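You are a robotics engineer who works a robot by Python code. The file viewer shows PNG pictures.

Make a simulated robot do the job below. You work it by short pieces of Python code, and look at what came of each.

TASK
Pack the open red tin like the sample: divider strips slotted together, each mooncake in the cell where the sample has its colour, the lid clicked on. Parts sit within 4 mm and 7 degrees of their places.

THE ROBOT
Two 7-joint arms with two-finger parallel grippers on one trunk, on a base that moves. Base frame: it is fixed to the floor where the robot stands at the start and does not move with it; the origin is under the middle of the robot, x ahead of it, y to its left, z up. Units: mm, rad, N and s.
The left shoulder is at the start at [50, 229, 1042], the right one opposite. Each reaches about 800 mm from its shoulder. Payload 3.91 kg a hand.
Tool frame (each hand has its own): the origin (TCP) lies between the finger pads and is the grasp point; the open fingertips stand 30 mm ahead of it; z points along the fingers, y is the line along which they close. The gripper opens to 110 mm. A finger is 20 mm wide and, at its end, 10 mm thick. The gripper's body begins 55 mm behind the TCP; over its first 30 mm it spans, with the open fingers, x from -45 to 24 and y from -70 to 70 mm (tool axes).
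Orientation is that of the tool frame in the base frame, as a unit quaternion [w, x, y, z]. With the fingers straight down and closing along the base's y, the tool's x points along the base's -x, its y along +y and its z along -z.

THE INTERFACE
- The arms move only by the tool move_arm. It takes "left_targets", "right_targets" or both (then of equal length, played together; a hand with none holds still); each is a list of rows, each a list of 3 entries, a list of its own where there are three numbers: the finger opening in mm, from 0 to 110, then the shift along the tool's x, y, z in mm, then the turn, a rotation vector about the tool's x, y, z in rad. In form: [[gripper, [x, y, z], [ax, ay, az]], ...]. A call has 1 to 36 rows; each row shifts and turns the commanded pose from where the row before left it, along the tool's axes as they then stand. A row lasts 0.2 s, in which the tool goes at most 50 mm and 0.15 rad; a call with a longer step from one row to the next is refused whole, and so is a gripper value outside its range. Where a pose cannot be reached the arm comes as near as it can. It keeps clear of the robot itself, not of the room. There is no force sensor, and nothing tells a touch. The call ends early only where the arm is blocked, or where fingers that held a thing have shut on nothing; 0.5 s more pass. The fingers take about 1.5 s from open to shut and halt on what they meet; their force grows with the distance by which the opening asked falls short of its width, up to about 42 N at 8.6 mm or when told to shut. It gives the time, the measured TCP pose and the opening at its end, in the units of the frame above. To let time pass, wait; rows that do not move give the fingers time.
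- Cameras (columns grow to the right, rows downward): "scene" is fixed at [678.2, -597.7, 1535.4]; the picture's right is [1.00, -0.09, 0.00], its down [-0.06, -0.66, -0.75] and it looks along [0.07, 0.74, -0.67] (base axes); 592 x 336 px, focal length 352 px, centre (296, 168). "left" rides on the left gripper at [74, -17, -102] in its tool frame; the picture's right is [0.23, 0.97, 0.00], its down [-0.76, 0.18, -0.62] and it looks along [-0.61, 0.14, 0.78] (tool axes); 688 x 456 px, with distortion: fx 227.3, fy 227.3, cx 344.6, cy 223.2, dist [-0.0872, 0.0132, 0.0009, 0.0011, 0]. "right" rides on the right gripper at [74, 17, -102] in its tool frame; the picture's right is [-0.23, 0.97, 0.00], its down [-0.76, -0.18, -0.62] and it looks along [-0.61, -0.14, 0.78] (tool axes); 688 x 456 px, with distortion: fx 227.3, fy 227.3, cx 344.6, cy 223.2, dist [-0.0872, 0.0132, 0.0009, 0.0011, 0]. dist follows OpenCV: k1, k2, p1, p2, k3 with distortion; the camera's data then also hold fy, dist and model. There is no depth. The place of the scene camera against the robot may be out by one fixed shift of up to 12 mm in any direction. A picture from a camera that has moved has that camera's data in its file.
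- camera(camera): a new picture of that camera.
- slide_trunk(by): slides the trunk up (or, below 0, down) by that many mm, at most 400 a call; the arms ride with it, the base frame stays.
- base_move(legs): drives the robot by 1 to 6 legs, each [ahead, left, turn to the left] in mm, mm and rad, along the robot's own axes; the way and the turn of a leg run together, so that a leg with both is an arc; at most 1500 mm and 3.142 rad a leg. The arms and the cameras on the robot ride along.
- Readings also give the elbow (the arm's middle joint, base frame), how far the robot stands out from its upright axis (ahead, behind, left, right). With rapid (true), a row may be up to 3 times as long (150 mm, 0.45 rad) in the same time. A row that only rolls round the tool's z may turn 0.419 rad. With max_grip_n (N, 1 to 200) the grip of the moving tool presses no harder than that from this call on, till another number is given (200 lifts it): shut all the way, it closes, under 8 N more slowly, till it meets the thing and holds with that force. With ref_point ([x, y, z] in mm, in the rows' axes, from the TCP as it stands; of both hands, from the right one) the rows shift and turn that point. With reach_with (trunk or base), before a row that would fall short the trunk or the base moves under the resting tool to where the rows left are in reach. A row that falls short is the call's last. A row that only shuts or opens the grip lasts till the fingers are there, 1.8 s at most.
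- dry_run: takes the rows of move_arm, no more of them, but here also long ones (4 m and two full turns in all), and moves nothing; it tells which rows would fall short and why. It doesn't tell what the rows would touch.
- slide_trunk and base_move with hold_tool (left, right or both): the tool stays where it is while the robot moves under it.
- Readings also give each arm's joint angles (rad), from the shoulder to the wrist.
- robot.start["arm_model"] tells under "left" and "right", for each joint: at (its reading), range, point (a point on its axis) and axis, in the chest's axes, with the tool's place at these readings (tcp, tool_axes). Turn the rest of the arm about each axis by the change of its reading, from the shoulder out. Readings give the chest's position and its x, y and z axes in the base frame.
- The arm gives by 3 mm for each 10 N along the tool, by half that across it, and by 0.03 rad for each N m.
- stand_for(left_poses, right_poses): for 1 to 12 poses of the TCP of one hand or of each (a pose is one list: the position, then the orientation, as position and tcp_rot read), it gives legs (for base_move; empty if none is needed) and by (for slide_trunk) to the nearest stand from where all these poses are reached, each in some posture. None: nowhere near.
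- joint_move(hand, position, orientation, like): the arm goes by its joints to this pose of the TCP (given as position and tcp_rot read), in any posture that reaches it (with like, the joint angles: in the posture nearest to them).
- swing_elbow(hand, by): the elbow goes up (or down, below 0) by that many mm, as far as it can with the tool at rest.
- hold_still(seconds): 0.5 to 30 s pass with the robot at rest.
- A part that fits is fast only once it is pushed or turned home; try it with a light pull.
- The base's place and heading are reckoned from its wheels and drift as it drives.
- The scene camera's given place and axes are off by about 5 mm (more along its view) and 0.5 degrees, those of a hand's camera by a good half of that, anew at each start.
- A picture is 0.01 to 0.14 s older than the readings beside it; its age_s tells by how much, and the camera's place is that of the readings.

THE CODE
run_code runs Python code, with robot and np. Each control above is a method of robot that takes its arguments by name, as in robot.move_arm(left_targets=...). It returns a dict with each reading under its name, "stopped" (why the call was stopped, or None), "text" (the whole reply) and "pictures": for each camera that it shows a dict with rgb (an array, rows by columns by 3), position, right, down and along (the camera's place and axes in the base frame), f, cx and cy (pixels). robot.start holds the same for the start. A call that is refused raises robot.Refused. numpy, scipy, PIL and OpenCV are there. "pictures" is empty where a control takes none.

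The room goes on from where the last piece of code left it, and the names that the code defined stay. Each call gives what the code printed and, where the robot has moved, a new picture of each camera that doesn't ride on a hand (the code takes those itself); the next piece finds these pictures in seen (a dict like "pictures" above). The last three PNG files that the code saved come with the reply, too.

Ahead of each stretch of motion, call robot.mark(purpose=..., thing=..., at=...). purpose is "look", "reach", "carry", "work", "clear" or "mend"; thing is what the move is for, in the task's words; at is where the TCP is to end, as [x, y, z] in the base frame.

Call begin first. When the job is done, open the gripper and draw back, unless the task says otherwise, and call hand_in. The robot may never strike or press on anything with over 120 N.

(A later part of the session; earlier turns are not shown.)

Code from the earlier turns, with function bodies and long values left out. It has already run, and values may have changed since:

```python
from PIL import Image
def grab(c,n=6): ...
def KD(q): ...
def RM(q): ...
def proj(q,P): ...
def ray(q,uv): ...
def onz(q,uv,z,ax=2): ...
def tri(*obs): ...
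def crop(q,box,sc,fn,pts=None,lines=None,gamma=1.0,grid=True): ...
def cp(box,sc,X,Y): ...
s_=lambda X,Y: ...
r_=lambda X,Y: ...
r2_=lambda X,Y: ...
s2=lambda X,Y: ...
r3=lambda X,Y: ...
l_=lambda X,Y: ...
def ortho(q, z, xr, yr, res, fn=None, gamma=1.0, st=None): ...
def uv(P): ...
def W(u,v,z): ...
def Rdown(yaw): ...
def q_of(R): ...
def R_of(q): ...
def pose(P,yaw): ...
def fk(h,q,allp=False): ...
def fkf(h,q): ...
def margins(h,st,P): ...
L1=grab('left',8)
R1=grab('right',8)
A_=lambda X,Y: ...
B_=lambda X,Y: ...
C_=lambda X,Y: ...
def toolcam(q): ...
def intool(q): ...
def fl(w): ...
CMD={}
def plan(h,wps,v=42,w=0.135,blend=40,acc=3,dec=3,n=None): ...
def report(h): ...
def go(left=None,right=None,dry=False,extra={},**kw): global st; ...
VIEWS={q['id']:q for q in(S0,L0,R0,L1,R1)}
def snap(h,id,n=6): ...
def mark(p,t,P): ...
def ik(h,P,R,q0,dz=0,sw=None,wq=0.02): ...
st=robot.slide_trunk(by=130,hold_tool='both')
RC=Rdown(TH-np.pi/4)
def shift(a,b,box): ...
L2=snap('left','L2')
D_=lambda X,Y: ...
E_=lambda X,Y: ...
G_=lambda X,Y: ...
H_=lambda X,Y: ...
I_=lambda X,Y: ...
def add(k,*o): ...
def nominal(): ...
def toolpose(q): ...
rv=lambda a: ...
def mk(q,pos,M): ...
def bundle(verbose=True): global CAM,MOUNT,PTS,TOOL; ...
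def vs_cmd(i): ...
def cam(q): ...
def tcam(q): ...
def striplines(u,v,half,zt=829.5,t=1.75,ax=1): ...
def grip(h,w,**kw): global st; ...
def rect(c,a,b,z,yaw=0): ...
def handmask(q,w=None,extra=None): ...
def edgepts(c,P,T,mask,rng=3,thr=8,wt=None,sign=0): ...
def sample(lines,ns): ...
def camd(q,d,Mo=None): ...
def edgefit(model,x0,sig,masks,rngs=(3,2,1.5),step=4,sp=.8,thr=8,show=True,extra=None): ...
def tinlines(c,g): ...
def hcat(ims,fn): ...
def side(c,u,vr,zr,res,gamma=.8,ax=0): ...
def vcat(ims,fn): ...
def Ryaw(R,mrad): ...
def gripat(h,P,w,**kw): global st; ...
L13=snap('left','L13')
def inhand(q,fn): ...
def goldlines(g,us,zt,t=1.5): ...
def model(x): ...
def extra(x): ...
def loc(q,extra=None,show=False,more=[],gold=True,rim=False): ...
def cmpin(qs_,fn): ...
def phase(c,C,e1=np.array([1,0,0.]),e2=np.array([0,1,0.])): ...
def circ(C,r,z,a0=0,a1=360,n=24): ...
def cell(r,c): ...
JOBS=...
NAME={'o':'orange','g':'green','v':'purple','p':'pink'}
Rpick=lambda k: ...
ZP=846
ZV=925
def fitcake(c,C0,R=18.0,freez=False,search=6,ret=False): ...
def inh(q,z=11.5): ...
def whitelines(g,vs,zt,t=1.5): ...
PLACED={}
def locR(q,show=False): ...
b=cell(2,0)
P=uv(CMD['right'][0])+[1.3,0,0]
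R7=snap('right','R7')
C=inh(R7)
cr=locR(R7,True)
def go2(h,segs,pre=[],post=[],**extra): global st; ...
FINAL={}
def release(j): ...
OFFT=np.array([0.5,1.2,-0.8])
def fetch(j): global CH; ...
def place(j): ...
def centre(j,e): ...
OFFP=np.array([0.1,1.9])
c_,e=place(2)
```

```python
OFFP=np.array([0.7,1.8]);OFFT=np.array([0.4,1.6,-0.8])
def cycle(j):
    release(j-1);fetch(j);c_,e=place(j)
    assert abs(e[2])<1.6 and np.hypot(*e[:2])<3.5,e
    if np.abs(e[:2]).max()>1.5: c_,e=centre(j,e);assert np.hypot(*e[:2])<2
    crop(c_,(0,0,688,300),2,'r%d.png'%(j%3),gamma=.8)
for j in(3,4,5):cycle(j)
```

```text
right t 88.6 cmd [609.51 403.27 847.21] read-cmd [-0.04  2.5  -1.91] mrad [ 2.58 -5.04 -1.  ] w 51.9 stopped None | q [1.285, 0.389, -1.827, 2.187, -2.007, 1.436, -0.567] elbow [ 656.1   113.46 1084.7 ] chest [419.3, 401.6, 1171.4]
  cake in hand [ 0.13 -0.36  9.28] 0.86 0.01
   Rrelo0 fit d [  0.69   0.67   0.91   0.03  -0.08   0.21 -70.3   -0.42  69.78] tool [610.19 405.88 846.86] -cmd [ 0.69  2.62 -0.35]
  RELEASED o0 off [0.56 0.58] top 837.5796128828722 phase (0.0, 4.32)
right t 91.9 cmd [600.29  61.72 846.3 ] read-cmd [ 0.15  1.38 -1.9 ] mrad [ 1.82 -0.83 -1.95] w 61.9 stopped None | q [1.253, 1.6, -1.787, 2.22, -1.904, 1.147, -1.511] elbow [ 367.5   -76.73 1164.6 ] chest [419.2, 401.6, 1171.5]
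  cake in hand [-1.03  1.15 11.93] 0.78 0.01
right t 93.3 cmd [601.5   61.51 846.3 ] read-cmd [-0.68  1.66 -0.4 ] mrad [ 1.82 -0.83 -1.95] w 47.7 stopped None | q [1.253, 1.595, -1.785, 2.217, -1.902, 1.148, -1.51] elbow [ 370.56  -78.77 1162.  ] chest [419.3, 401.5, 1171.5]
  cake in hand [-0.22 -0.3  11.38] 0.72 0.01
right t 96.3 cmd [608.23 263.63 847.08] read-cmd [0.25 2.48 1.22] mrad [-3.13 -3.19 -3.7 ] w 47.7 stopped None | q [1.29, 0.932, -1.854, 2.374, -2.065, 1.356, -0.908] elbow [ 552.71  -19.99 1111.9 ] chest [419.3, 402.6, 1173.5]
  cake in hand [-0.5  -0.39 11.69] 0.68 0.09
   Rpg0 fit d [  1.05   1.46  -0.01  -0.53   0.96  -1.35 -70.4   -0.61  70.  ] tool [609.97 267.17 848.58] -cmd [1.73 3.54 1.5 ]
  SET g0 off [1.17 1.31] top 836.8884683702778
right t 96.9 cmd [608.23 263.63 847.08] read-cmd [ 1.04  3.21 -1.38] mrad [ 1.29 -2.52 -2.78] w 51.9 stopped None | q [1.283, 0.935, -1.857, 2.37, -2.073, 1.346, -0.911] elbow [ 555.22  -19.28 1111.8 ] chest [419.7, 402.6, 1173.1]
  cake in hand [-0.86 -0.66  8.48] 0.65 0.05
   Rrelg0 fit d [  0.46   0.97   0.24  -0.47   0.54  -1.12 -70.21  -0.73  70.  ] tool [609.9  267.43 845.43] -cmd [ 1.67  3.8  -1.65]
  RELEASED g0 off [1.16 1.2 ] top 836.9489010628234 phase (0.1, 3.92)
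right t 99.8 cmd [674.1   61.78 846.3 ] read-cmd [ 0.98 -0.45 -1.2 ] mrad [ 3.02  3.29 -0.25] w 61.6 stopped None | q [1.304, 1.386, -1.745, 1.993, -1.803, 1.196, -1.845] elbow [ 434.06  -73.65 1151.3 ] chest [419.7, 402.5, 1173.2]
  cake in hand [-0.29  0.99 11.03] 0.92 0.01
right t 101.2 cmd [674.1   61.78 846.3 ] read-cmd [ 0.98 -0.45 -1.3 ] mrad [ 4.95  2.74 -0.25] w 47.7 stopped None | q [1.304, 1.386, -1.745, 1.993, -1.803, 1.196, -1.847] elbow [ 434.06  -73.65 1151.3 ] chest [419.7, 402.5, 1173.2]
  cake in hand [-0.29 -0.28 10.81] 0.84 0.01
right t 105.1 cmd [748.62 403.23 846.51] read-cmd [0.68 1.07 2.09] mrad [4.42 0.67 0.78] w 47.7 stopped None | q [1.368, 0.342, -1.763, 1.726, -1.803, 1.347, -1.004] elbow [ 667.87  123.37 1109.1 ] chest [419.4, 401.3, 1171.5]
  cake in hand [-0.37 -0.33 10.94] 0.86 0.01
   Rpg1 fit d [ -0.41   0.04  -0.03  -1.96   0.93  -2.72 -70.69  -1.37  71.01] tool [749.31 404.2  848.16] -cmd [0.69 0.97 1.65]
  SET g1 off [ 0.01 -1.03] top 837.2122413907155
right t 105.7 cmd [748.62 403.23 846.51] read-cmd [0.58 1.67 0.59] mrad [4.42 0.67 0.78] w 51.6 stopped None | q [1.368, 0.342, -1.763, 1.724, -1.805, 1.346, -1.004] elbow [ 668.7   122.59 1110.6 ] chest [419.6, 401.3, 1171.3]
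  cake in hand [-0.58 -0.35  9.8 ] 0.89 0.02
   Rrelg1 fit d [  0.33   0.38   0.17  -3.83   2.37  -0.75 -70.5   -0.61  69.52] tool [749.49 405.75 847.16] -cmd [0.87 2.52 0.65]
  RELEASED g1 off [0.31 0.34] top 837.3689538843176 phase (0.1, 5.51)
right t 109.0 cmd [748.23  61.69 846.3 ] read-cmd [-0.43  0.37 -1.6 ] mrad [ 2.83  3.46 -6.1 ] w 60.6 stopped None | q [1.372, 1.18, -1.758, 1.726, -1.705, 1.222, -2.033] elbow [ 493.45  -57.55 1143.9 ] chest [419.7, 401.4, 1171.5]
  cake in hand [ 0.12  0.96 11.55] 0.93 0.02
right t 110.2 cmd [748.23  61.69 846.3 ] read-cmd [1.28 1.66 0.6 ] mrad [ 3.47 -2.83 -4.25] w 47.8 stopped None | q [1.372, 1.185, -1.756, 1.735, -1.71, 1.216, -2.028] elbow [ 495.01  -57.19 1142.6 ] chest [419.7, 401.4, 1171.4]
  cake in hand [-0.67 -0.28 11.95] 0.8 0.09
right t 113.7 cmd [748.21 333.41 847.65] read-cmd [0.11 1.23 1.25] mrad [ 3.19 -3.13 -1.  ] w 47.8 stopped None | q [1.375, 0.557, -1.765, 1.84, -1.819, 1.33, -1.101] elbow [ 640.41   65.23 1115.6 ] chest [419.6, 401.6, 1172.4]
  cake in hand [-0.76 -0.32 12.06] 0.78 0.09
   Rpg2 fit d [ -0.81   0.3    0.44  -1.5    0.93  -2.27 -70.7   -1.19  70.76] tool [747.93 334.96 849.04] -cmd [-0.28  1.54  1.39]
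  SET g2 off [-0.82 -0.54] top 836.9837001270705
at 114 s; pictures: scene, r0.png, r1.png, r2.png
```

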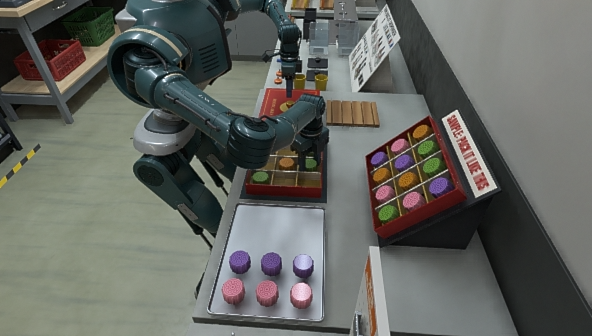

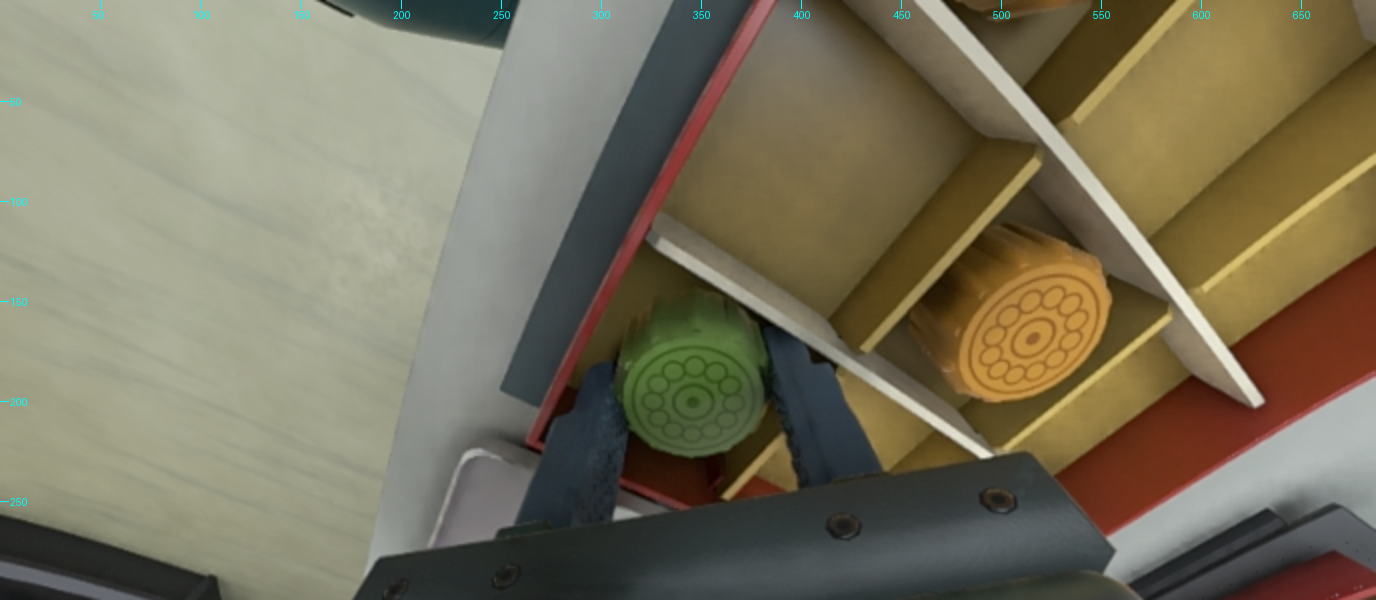

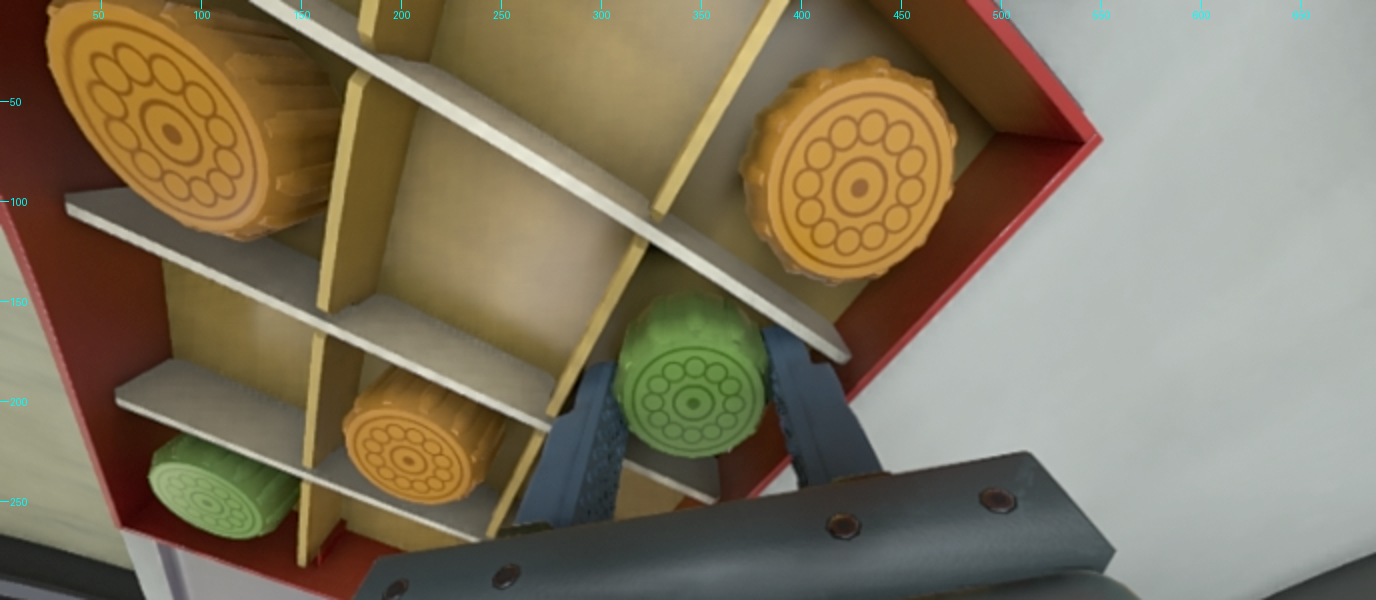

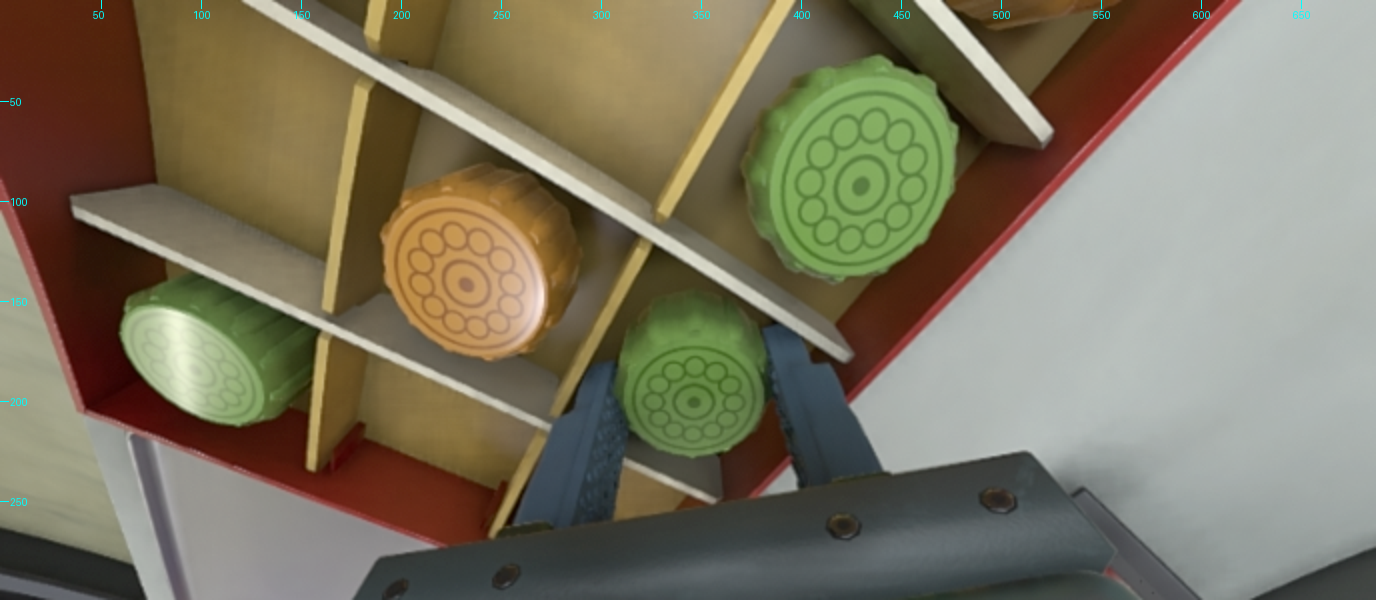

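```python
OFFP=np.array([0.7,2.1]);OFFT=np.array([0.0,1.3,-0.8])
for j in(6,7,8):cycle(j)
```

```text
right t 114.2 cmd [748.21 333.41 847.65] read-cmd [-0.46  2.26 -0.55] mrad [ 1.29 -2.52 -1.  ] w 51.9 stopped None | q [1.374, 0.555, -1.766, 1.838, -1.822, 1.328, -1.1] elbow [ 639.2    66.45 1111.5 ] chest [420.1, 401.5, 1172.1]
  cake in hand [-0.88 -0.44  9.74] 0.86 0.01
   Rrelg2 fit d [  0.15   0.54   0.46  -1.96   1.16  -1.56 -70.42  -0.72  70.07] tool [748.12 335.7  846.83] -cmd [-0.1   2.28 -0.82]
  RELEASED g2 off [-0.66  0.02] top 837.0980429586872 phase (0.6, 5.5)
right t 117.5 cmd [748.44 -11.6  846.3 ] read-cmd [ 0.03  1.33 -1.3 ] mrad [0.78 1.84 5.05] w 60.6 stopped None | q [1.368, 1.25, -1.749, 1.569, -1.635, 1.204, -1.923] elbow [ 476.64  -66.35 1145.1 ] chest [420.1, 401.4, 1172.8]
  cake in hand [-0.76 -0.07 11.  ] 0.97 0.0
right t 118.7 cmd [748.44 -11.6  846.3 ] read-cmd [ 0.03  1.33 -1.2 ] mrad [ 1.56  3.68 -4.92] w 48.0 stopped None | q [1.368, 1.25, -1.749, 1.569, -1.635, 1.204, -1.915] elbow [ 476.64  -66.35 1145.1 ] chest [420.1, 401.4, 1172.8]
  cake in hand [-0.71 -0.3  10.97] 0.88 0.01
right t 122.2 cmd [747.99 263.14 846.67] read-cmd [1.31 1.67 1.53] mrad [-2.52 -1.29 -2.78] w 48.0 stopped None | q [1.381, 0.754, -1.773, 1.883, -1.813, 1.304, -1.251] elbow [ 601.31   17.67 1123.3 ] chest [419.1, 403.2, 1171.4]
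  cake in hand [-0.82 -0.35 11.12] 0.83 0.01
   Rpv2 fit d [ -0.74   0.3   -0.35  -0.28  -0.38   0.69 -70.66  -0.71  70.  ] tool [748.5  264.95 848.54] -cmd [0.52 1.81 1.87]
  SET v2 off [-0.04 -0.65] top 837.423305660508
right t 122.7 cmd [747.99 263.14 846.67] read-cmd [ 0.71  2.28 -0.67] mrad [-2.52 -1.29 -2.78] w 52.2 stopped None | q [1.377, 0.749, -1.775, 1.881, -1.817, 1.3, -1.248] elbow [ 603.93   14.65 1119.8 ] chest [419.5, 403.2, 1171.2]
  cake in hand [-1.81 -1.06  8.9 ] 0.85 0.01
   Rrelv2 fit d [ -0.6    0.53   0.3   -0.22  -0.39   0.17 -70.68  -0.72  70.  ] tool [748.48 266.04 846.15] -cmd [ 0.49  2.9  -0.52]
  RELEASED v2 off [ 0.13 -0.76] top 837.2565034795017 phase (0.0, 5.34)
right t 125.7 cmd [674.45 -11.98 846.3 ] read-cmd [-0.27  0.02  0.3 ] mrad [-0.67 -1.89  0.25] w 62.3 stopped None | q [1.361, 1.475, -1.784, 1.833, -1.707, 1.168, -1.986] elbow [ 407.01  -77.42 1156.9 ] chest [419.9, 402.2, 1168.0]
  cake in hand [ 0.05  0.21 11.95] 0.95 0.01
right t 127.1 cmd [674.45 -11.98 846.3 ] read-cmd [ 1.22  2.08 -0.2 ] mrad [-0.67 -1.89  0.25] w 47.6 stopped None | q [1.36, 1.473, -1.782, 1.836, -1.709, 1.168, -1.984] elbow [ 407.01  -77.42 1156.9 ] chest [419.9, 402.3, 1168.0]
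  cake in hand [-0.44 -0.29 11.97] 0.96 0.02
right t 131.4 cmd [678.55 403.22 847.67] read-cmd [1.98 2.2  2.33] mrad [ 1.29 -2.52 -1.  ] w 47.5 stopped None | q [1.349, 0.386, -1.796, 1.979, -1.892, 1.375, -0.78] elbow [ 659.61  110.58 1103.7 ] chest [420.0, 401.8, 1171.9]
  cake in hand [-0.45 -0.32 11.99] 0.89 0.01
   Rpv1 fit d [ -0.5    0.31  -0.03  -1.29   0.13  -0.19 -70.37  -0.78  69.43] tool [679.65 405.36 849.38] -cmd [1.1  2.14 1.7 ]
  SET v1 off [ 0.47 -0.16] top 837.3867006635863
right t 132.0 cmd [678.55 403.22 847.67] read-cmd [ 1.39  2.71 -0.47] mrad [ 1.29 -2.52 -1.  ] w 51.8 stopped None | q [1.346, 0.386, -1.799, 1.977, -1.895, 1.374, -0.78] elbow [ 659.24  109.1  1101.8 ] chest [420.1, 401.9, 1171.7]
  cake in hand [-0.69 -0.26  9.8 ] 0.85 0.02
   Rrelv1 fit d [ -0.65  -0.05   0.19  -1.5   -0.19  -0.02 -70.27  -0.68  69.59] tool [679.47 405.58 847.17] -cmd [ 0.92  2.37 -0.5 ]
  RELEASED v1 off [ 0.5  -0.05] top 837.374671690599 phase (0.1, 4.7)
right t 135.6 cmd [600.63 -11.88 846.3 ] read-cmd [ 2.81  0.11 -0.3 ] mrad [ 1.85 -0.76 -2.49] w 60.7 stopped None | q [1.419, 1.689, -1.911, 2.032, -1.784, 1.126, -1.888] elbow [ 340.66  -78.04 1166.  ] chest [420.1, 401.8, 1172.1]
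  cake in hand [ 1.2  -0.84 11.38] 0.94 0.01
right t 137.0 cmd [599.52 -11.5  846.3 ] read-cmd [ 2.22  0.87 -1.1 ] mrad [ 1.85 -0.76 -2.49] w 47.7 stopped None | q [1.415, 1.695, -1.911, 2.039, -1.789, 1.124, -1.883] elbow [ 337.89  -75.95 1168.1 ] chest [420.1, 401.8, 1172.1]
  cake in hand [-0.34 -0.33 11.3 ] 0.88 0.02
right t 141.5 cmd [608.83 473.41 847.  ] read-cmd [2.71 2.08 2.  ] mrad [-1.9   0.61 -3.7 ] w 47.7 stopped None | q [1.304, 0.134, -1.824, 2.016, -1.939, 1.436, -0.489] elbow [ 678.12  187.02 1086.9 ] chest [420.4, 401.9, 1172.1]
  cake in hand [-0.55 -0.38 11.58] 0.81 0.05
   Rpv0 fit d [  0.63   0.36   0.18  -0.01  -0.06  -0.04 -70.3   -0.5   70.02] tool [610.61 475.9  849.23] -cmd [1.78 2.49 2.23]
  SET v0 off [1.2  0.05] top 837.6536457588742
at 142 s; pictures: scene, r0.png, r1.png, r2.png
```

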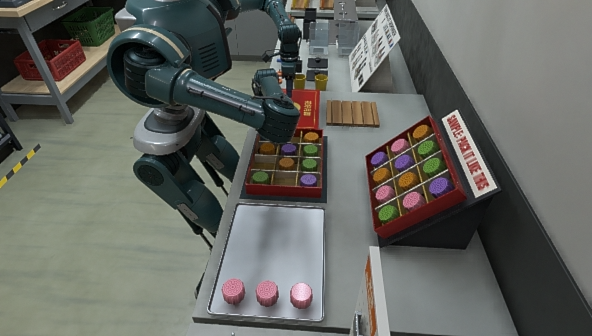

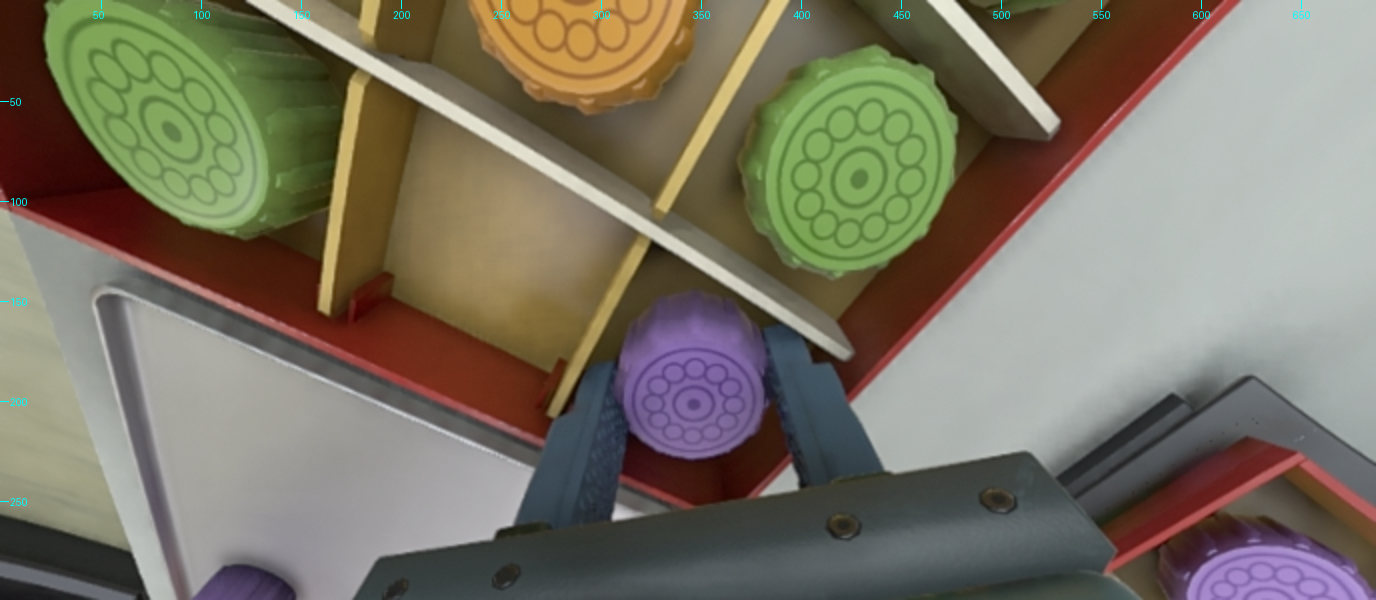

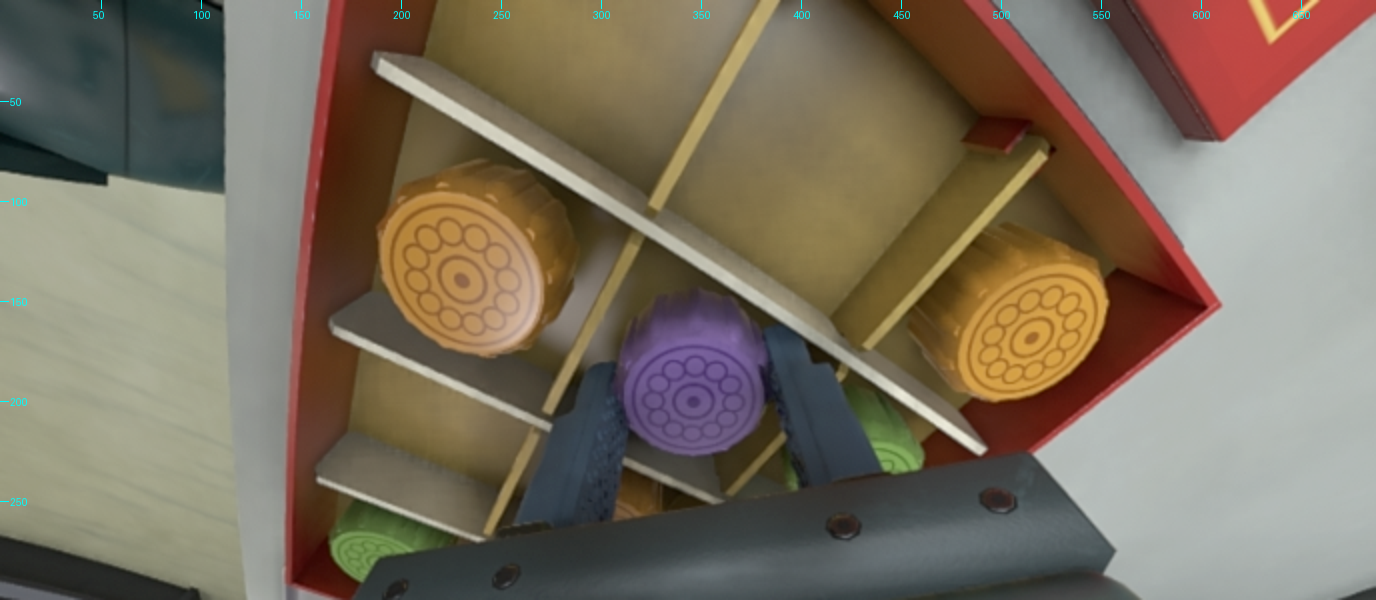

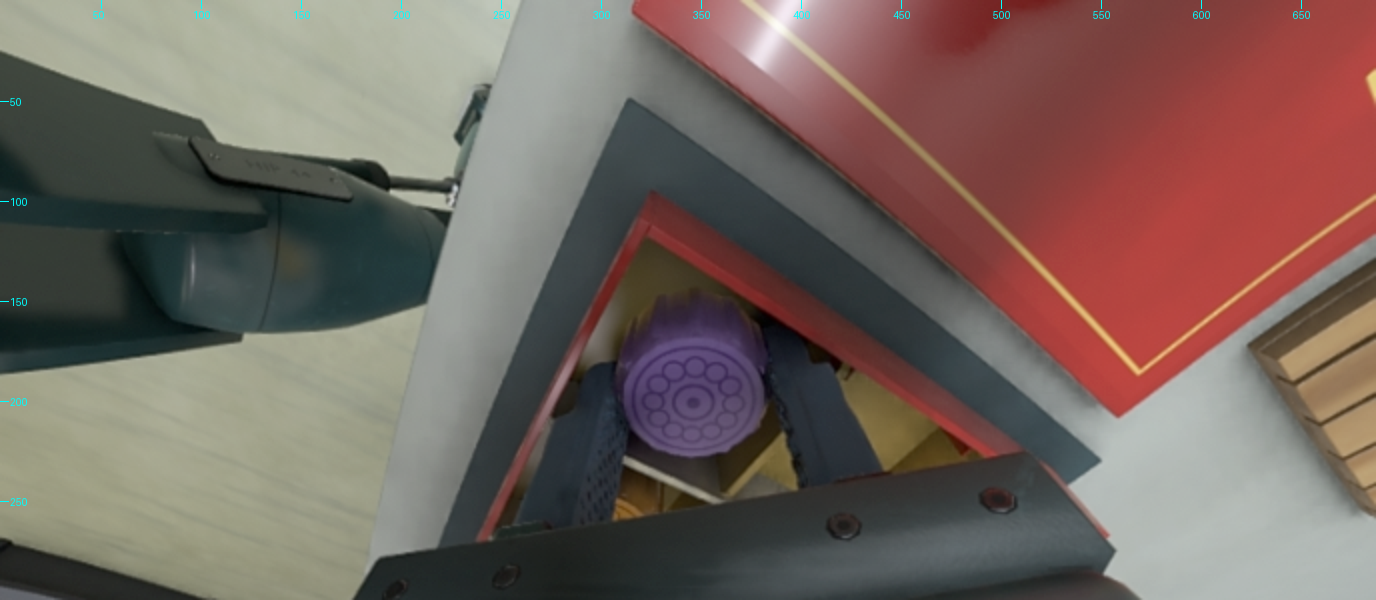

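```python
Pb,eb=tri((CAM['S0'],(1112/3,741/3)),(CAM['R1'],(52,356)));print('board top corner',Pb,eb)
Pf=onz(CAM['R1'],[(147.5,202.5),(165,222.5)],798);print('board foot',Pf)
assert Pb[0]>850 and Pf[1,0]>840
OFFP=np.array([1.0,2.2]);OFFT=np.array([0.5,1.0,-0.8])
for j in(9,10,11):cycle(j)
```

```text
board top corner [ 855.41 -161.68 1108.02] [4.5, 4.5]
board foot [[ 792.25 -166.67  798.  ]
 [ 853.37 -170.22  798.  ]]
right t 142.1 cmd [608.83 473.41 847.  ] read-cmd [-0.03  2.75 -1.2 ] mrad [-1.9   0.61 -3.7 ] w 51.5 stopped None | q [1.3, 0.134, -1.829, 2.012, -1.944, 1.431, -0.489] elbow [ 676.01  186.28 1082.2 ] chest [420.7, 402.0, 1171.9]
  cake in hand [-0.54 -0.53  8.63] 0.82 0.01
   Rrelv0 fit d [  1.75   0.24   0.23  -0.04  -0.06  -0.34 -70.3   -0.5   70.07] tool [610.7  475.95 846.1 ] -cmd [ 1.87  2.54 -0.9 ]
  RELEASED v0 off [1.17 0.  ] top 837.4759727423174 phase (-0.2, 3.95)
right t 146.3 cmd [599.93 -85.46 846.3 ] read-cmd [ 1.54  2.05 -2.5 ] mrad [ 0.45  1.95 -1.17] w 60.7 stopped None | q [1.422, 1.714, -1.894, 1.815, -1.67, 1.112, -2.477] elbow [ 333.42  -71.51 1169.9 ] chest [420.4, 401.8, 1173.2]
  cake in hand [-0.89 -1.55 10.3 ] 0.82 0.02
right t 147.9 cmd [599.79 -86.88 846.3 ] read-cmd [ 0.37  1.54 -1.  ] mrad [ 0.45  1.95 -1.17] w 47.8 stopped None | q [1.422, 1.716, -1.894, 1.81, -1.67, 1.112, -2.482] elbow [ 333.42  -71.51 1169.9 ] chest [420.4, 401.8, 1173.2]
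  cake in hand [-0.1  -0.34 10.46] 0.83 0.02
right t 152.2 cmd [608.23 333.19 846.16] read-cmd [1.44 1.89 0.64] mrad [-2.52 -1.29  1.69] w 47.8 stopped None | q [1.326, 0.642, -1.885, 2.309, -2.035, 1.379, -0.689] elbow [ 617.69   42.91 1105.3 ] chest [420.3, 401.9, 1173.1]
  cake in hand [-0.21 -0.37 10.54] 0.81 0.05
   Rpp0 fit d [  1.2    0.22   0.59  -0.3   -1.42   3.01 -70.08  -0.35  69.6 ] tool [610.   336.17 847.36] -cmd [1.78 2.98 1.2 ]
  SET p0 off [0.82 0.55] top 836.8134768345698
right t 152.8 cmd [608.23 333.19 846.16] read-cmd [ 1.15  3.06 -1.86] mrad [-2.52 -1.29  1.69] w 51.6 stopped None | q [1.323, 0.641, -1.888, 2.306, -2.04, 1.377, -0.689] elbow [ 619.95   42.67 1101.8 ] chest [420.7, 401.9, 1172.8]
  cake in hand [-0.2 -0.7  8.3] 0.67 0.03
   Rrelp0 fit d [  0.97   0.23   0.39  -0.31  -1.     3.06 -70.08  -0.37  69.62] tool [610.29 336.36 845.07] -cmd [ 2.06  3.17 -1.09]
  RELEASED p0 off [0.85 0.52] top 836.7725968348229 phase (0.8, 4.41)
right t 156.5 cmd [673.64 -85.28 846.3 ] read-cmd [-0.59  1.51 -1.9 ] mrad [ 1.31 -2.51 -6.83] w 60.7 stopped None | q [1.346, 1.497, -1.773, 1.614, -1.606, 1.143, -2.318] elbow [ 398.74  -77.65 1161.6 ] chest [420.7, 401.8, 1172.7]
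  cake in hand [-1.95 -0.23 10.63] 0.75 0.01
right t 157.8 cmd [674.63 -86.49 846.3 ] read-cmd [ 2.38  2.66 -1.3 ] mrad [ 1.91 -0.6   2.11] w 48.1 stopped None | q [1.346, 1.489, -1.772, 1.604, -1.602, 1.145, -2.328] elbow [ 401.05  -76.87 1159.2 ] chest [420.7, 401.8, 1172.7]
  cake in hand [ 0.41 -0.28 10.74] 0.79 0.02
right t 162.6 cmd [678.88 472.7  846.44] read-cmd [0.01 2.26 0.76] mrad [ 5.09 -3.75 -1.  ] w 48.1 stopped None | q [1.306, 0.164, -1.752, 1.822, -1.885, 1.421, -0.728] elbow [ 677.46  178.   1088.9 ] chest [419.4, 401.8, 1172.6]
  cake in hand [ 0.47 -0.31 10.67] 0.79 0.02
   Rpp1 fit d [ -0.14   0.63   1.18  -0.75   0.97  -1.71 -70.31  -0.45  69.98] tool [679.15 475.72 848.71] -cmd [0.27 3.03 2.26]
  SET p1 off [-0.9   0.92] top 838.0359929741671
right t 163.2 cmd [678.88 472.7  846.44] read-cmd [ 0.9   2.4  -1.34] mrad [ 5.09 -3.75 -1.  ] w 52.1 stopped None | q [1.304, 0.164, -1.756, 1.819, -1.89, 1.417, -0.728] elbow [ 676.14  178.6  1086.6 ] chest [419.6, 401.8, 1172.4]
  cake in hand [ 0.38 -0.34  8.39] 0.78 0.01
   Rrelp1 fit d [ -0.52   0.59   0.61  -0.71   0.87  -1.31 -70.29  -0.5   69.94] tool [679.28 475.82 846.36] -cmd [ 0.39  3.13 -0.08]
  RELEASED p1 off [-0.75  0.93] top 837.9742058720246 phase (-0.2, 6.26)
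right t 167.7 cmd [747.66 -85.4  846.3 ] read-cmd [ 2.63  2.59 -0.4 ] mrad [ 2.31 -5.16 -2.74] w 61.0 stopped None | q [1.354, 1.264, -1.731, 1.342, -1.55, 1.196, -2.246] elbow [ 471.67  -64.42 1143.5 ] chest [418.7, 402.4, 1171.2]
  cake in hand [-0.6  -1.97 10.86] 0.86 0.01
right t 168.9 cmd [746.75 -86.76 846.3 ] read-cmd [ 1.43  1.39 -2.  ] mrad [ 2.31 -5.16 -2.74] w 47.8 stopped None | q [1.351, 1.267, -1.731, 1.342, -1.55, 1.192, -2.25] elbow [ 469.41  -65.49 1141.2 ] chest [418.9, 402.5, 1171.2]
  cake in hand [-0.4  -0.27  9.7 ] 0.85 0.01
right t 172.7 cmd [677.83 263.09 845.4 ] read-cmd [2.79 2.95 1.  ] mrad [-0.61 -1.9   1.69] w 47.7 stopped None | q [1.292, 0.86, -1.751, 2.138, -1.946, 1.347, -1.096] elbow [ 575.     -6.25 1108.1 ] chest [419.8, 402.8, 1172.4]
  cake in hand [-0.43 -0.34  9.7 ] 0.83 0.02
   Rpp2 fit d [ -0.6    0.57   0.88  -0.49   1.17  -0.65 -70.36  -0.51  70.  ] tool [679.44 266.29 847.16] -cmd [1.61 3.2  1.76]
  SET p2 off [0.63 0.77] top 837.4576918766204
at 173 s; pictures: scene, r0.png, r1.png, r2.png
```

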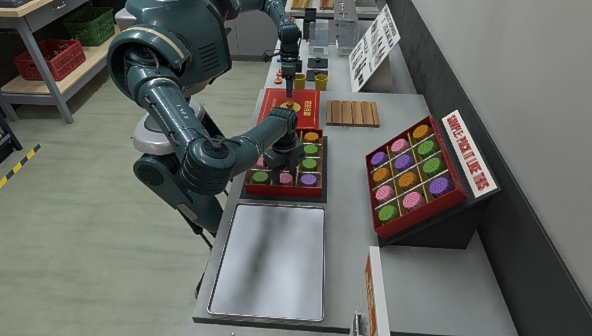

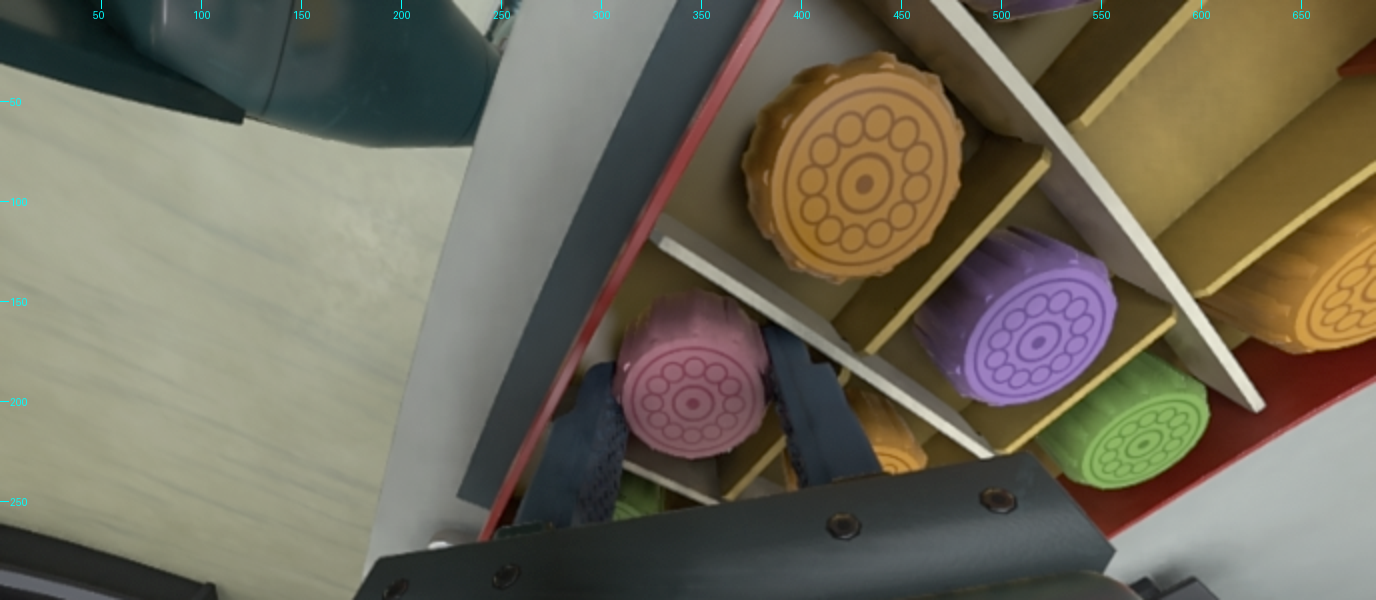

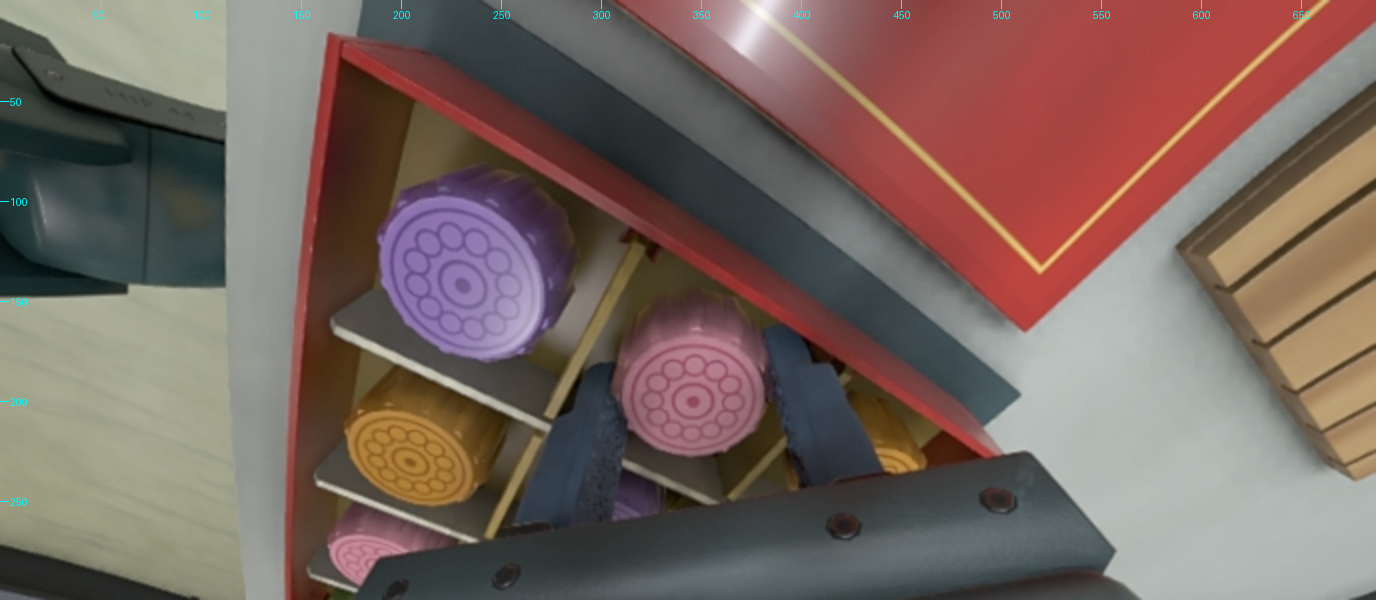

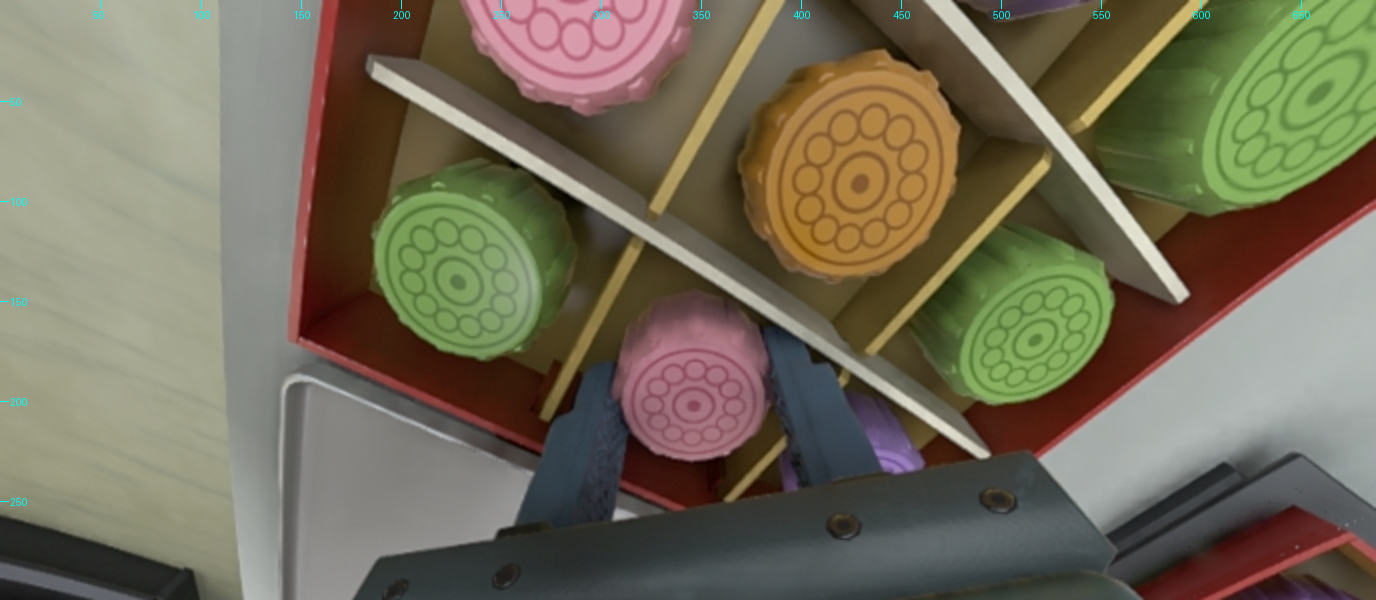

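```python
c_=release(11)
L27=snap('left','L27',8)
def lidlines(p,g,M=None):
    # p: centre (3), M: rotation; g: a,b (outer), la,lb (gold line), lw
    L=rect((0,0),g[0],g[1],0)+rect((0,0),g[2]+g[4],g[3]+g[4],0)+rect((0,0),g[2]-g[4],g[3]-g[4],0)+circ((0,0),g[5],0,n=48)
    return [(p+M@a,p+M@b) for a,b in L]
qs=[L27,L1,L2,L13,VIEWS['Rpv0'],VIEWS['Rpp1'],R1]
def model(x):
    return [(camd(q,x[10+6*j:16+6*j]),lidlines(x[:3],x[4:10],rv([0,0,x[3]/1000]))) for j,q in enumerate(qs)]
x,sd=edgefit(model,[659.6,693.3,810,-3,111.5,147,95.9,130.5,1,37]+[0]*6*len(qs),[3,3,2,10,2,2,2,2,.3,3]+[.5,.5,.5,1,1,1]*len(qs),[handmask(q) for q in qs],rngs=(2.5,1.5,1),step=7)
print(x[:10],sd[:10]);print(x[10:].reshape(-1,6));LID=x[:10].copy();LG=x[4:10].copy()
cs_=[m[0] for m in model(x)];print('tool',cs_[0]['tool'][0],'cmd',uv(CMD['left'][0]))
crop(cs_[0],(140,0,600,280),3,'l.png',lines=model(x)[0][1][:4]+circ(LID,LG[5],LID[2]),gamma=.8)
ims=[]
for c,bx in((cs_[0],(310,125,385,200)),(cs_[2],(70,90,145,165)),(cs_[1],(125,40,200,115))):
    crop(c,bx,8,'l2.png',lines=circ(LID,15,830)+circ(LID,15,812),gamma=.8);ims.append(Image.open('l2.png').copy())
hcat(ims,'l2.png')
crop(cs_[3],(0,0,330,300),4,'l3.png',gamma=.8)
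```

```text
right t 173.3 cmd [677.83 263.09 845.4 ] read-cmd [ 0.75  1.81 -0.8 ] mrad [-2.52 -1.29  1.69] w 51.4 stopped None | q [1.286, 0.86, -1.754, 2.138, -1.955, 1.344, -1.094] elbow [ 572.27   -5.68 1107.9 ] chest [420.1, 402.8, 1172.1]
  cake in hand [-1.31  0.32  6.99] 0.54 0.05
   Rrelp2 fit d [ -0.01   0.86   0.45  -0.49   0.78   0.16 -70.44  -0.61  70.  ] tool [678.4  266.22 844.28] -cmd [ 0.58  3.13 -1.12]
  RELEASED p2 off [0.67 0.54] top 837.2952322209852 phase (0.2, 6.02)
  L27 (299, np.float64(0.18741395168454056))
  L1 (263, np.float64(0.25167873884968933))
  L2 (273, np.float64(0.278295168571635))
  L13 (147, np.float64(0.14731270093231297))
  Rpv0 (110, np.float64(0.2974961784761211))
  Rpp1 (87, np.float64(0.26275720512110334))
  R1 (129, np.float64(0.13858707015952432))
[660.29 692.88 810.38  -2.77 111.12 146.57  95.74 130.94   0.98  39.38] [0.24 0.21 0.3  0.64 0.15 0.17 0.12 0.15 0.03 0.07]
[[-0.53 -1.13  0.39 -0.22  0.24 -0.4 ]
 [-0.43 -0.71 -0.44  0.66  0.58 -0.09]
 [ 0.44  0.65 -0.53  0.12 -0.32 -1.11]
 [ 0.56  0.74  0.39 -0.38  0.58 -0.08]
 [-0.02  0.02 -0.04 -0.09 -0.06  0.36]
 [ 0.06  0.31  0.18 -0.   -0.1   0.18]
 [-0.09  0.12  0.03  0.26  0.11 -0.3 ]]
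tool [659.04 691.35 905.16] cmd [660.5 693.  905. ]
at 173 s; pictures: scene, l.png, l2.png, l3.png
```

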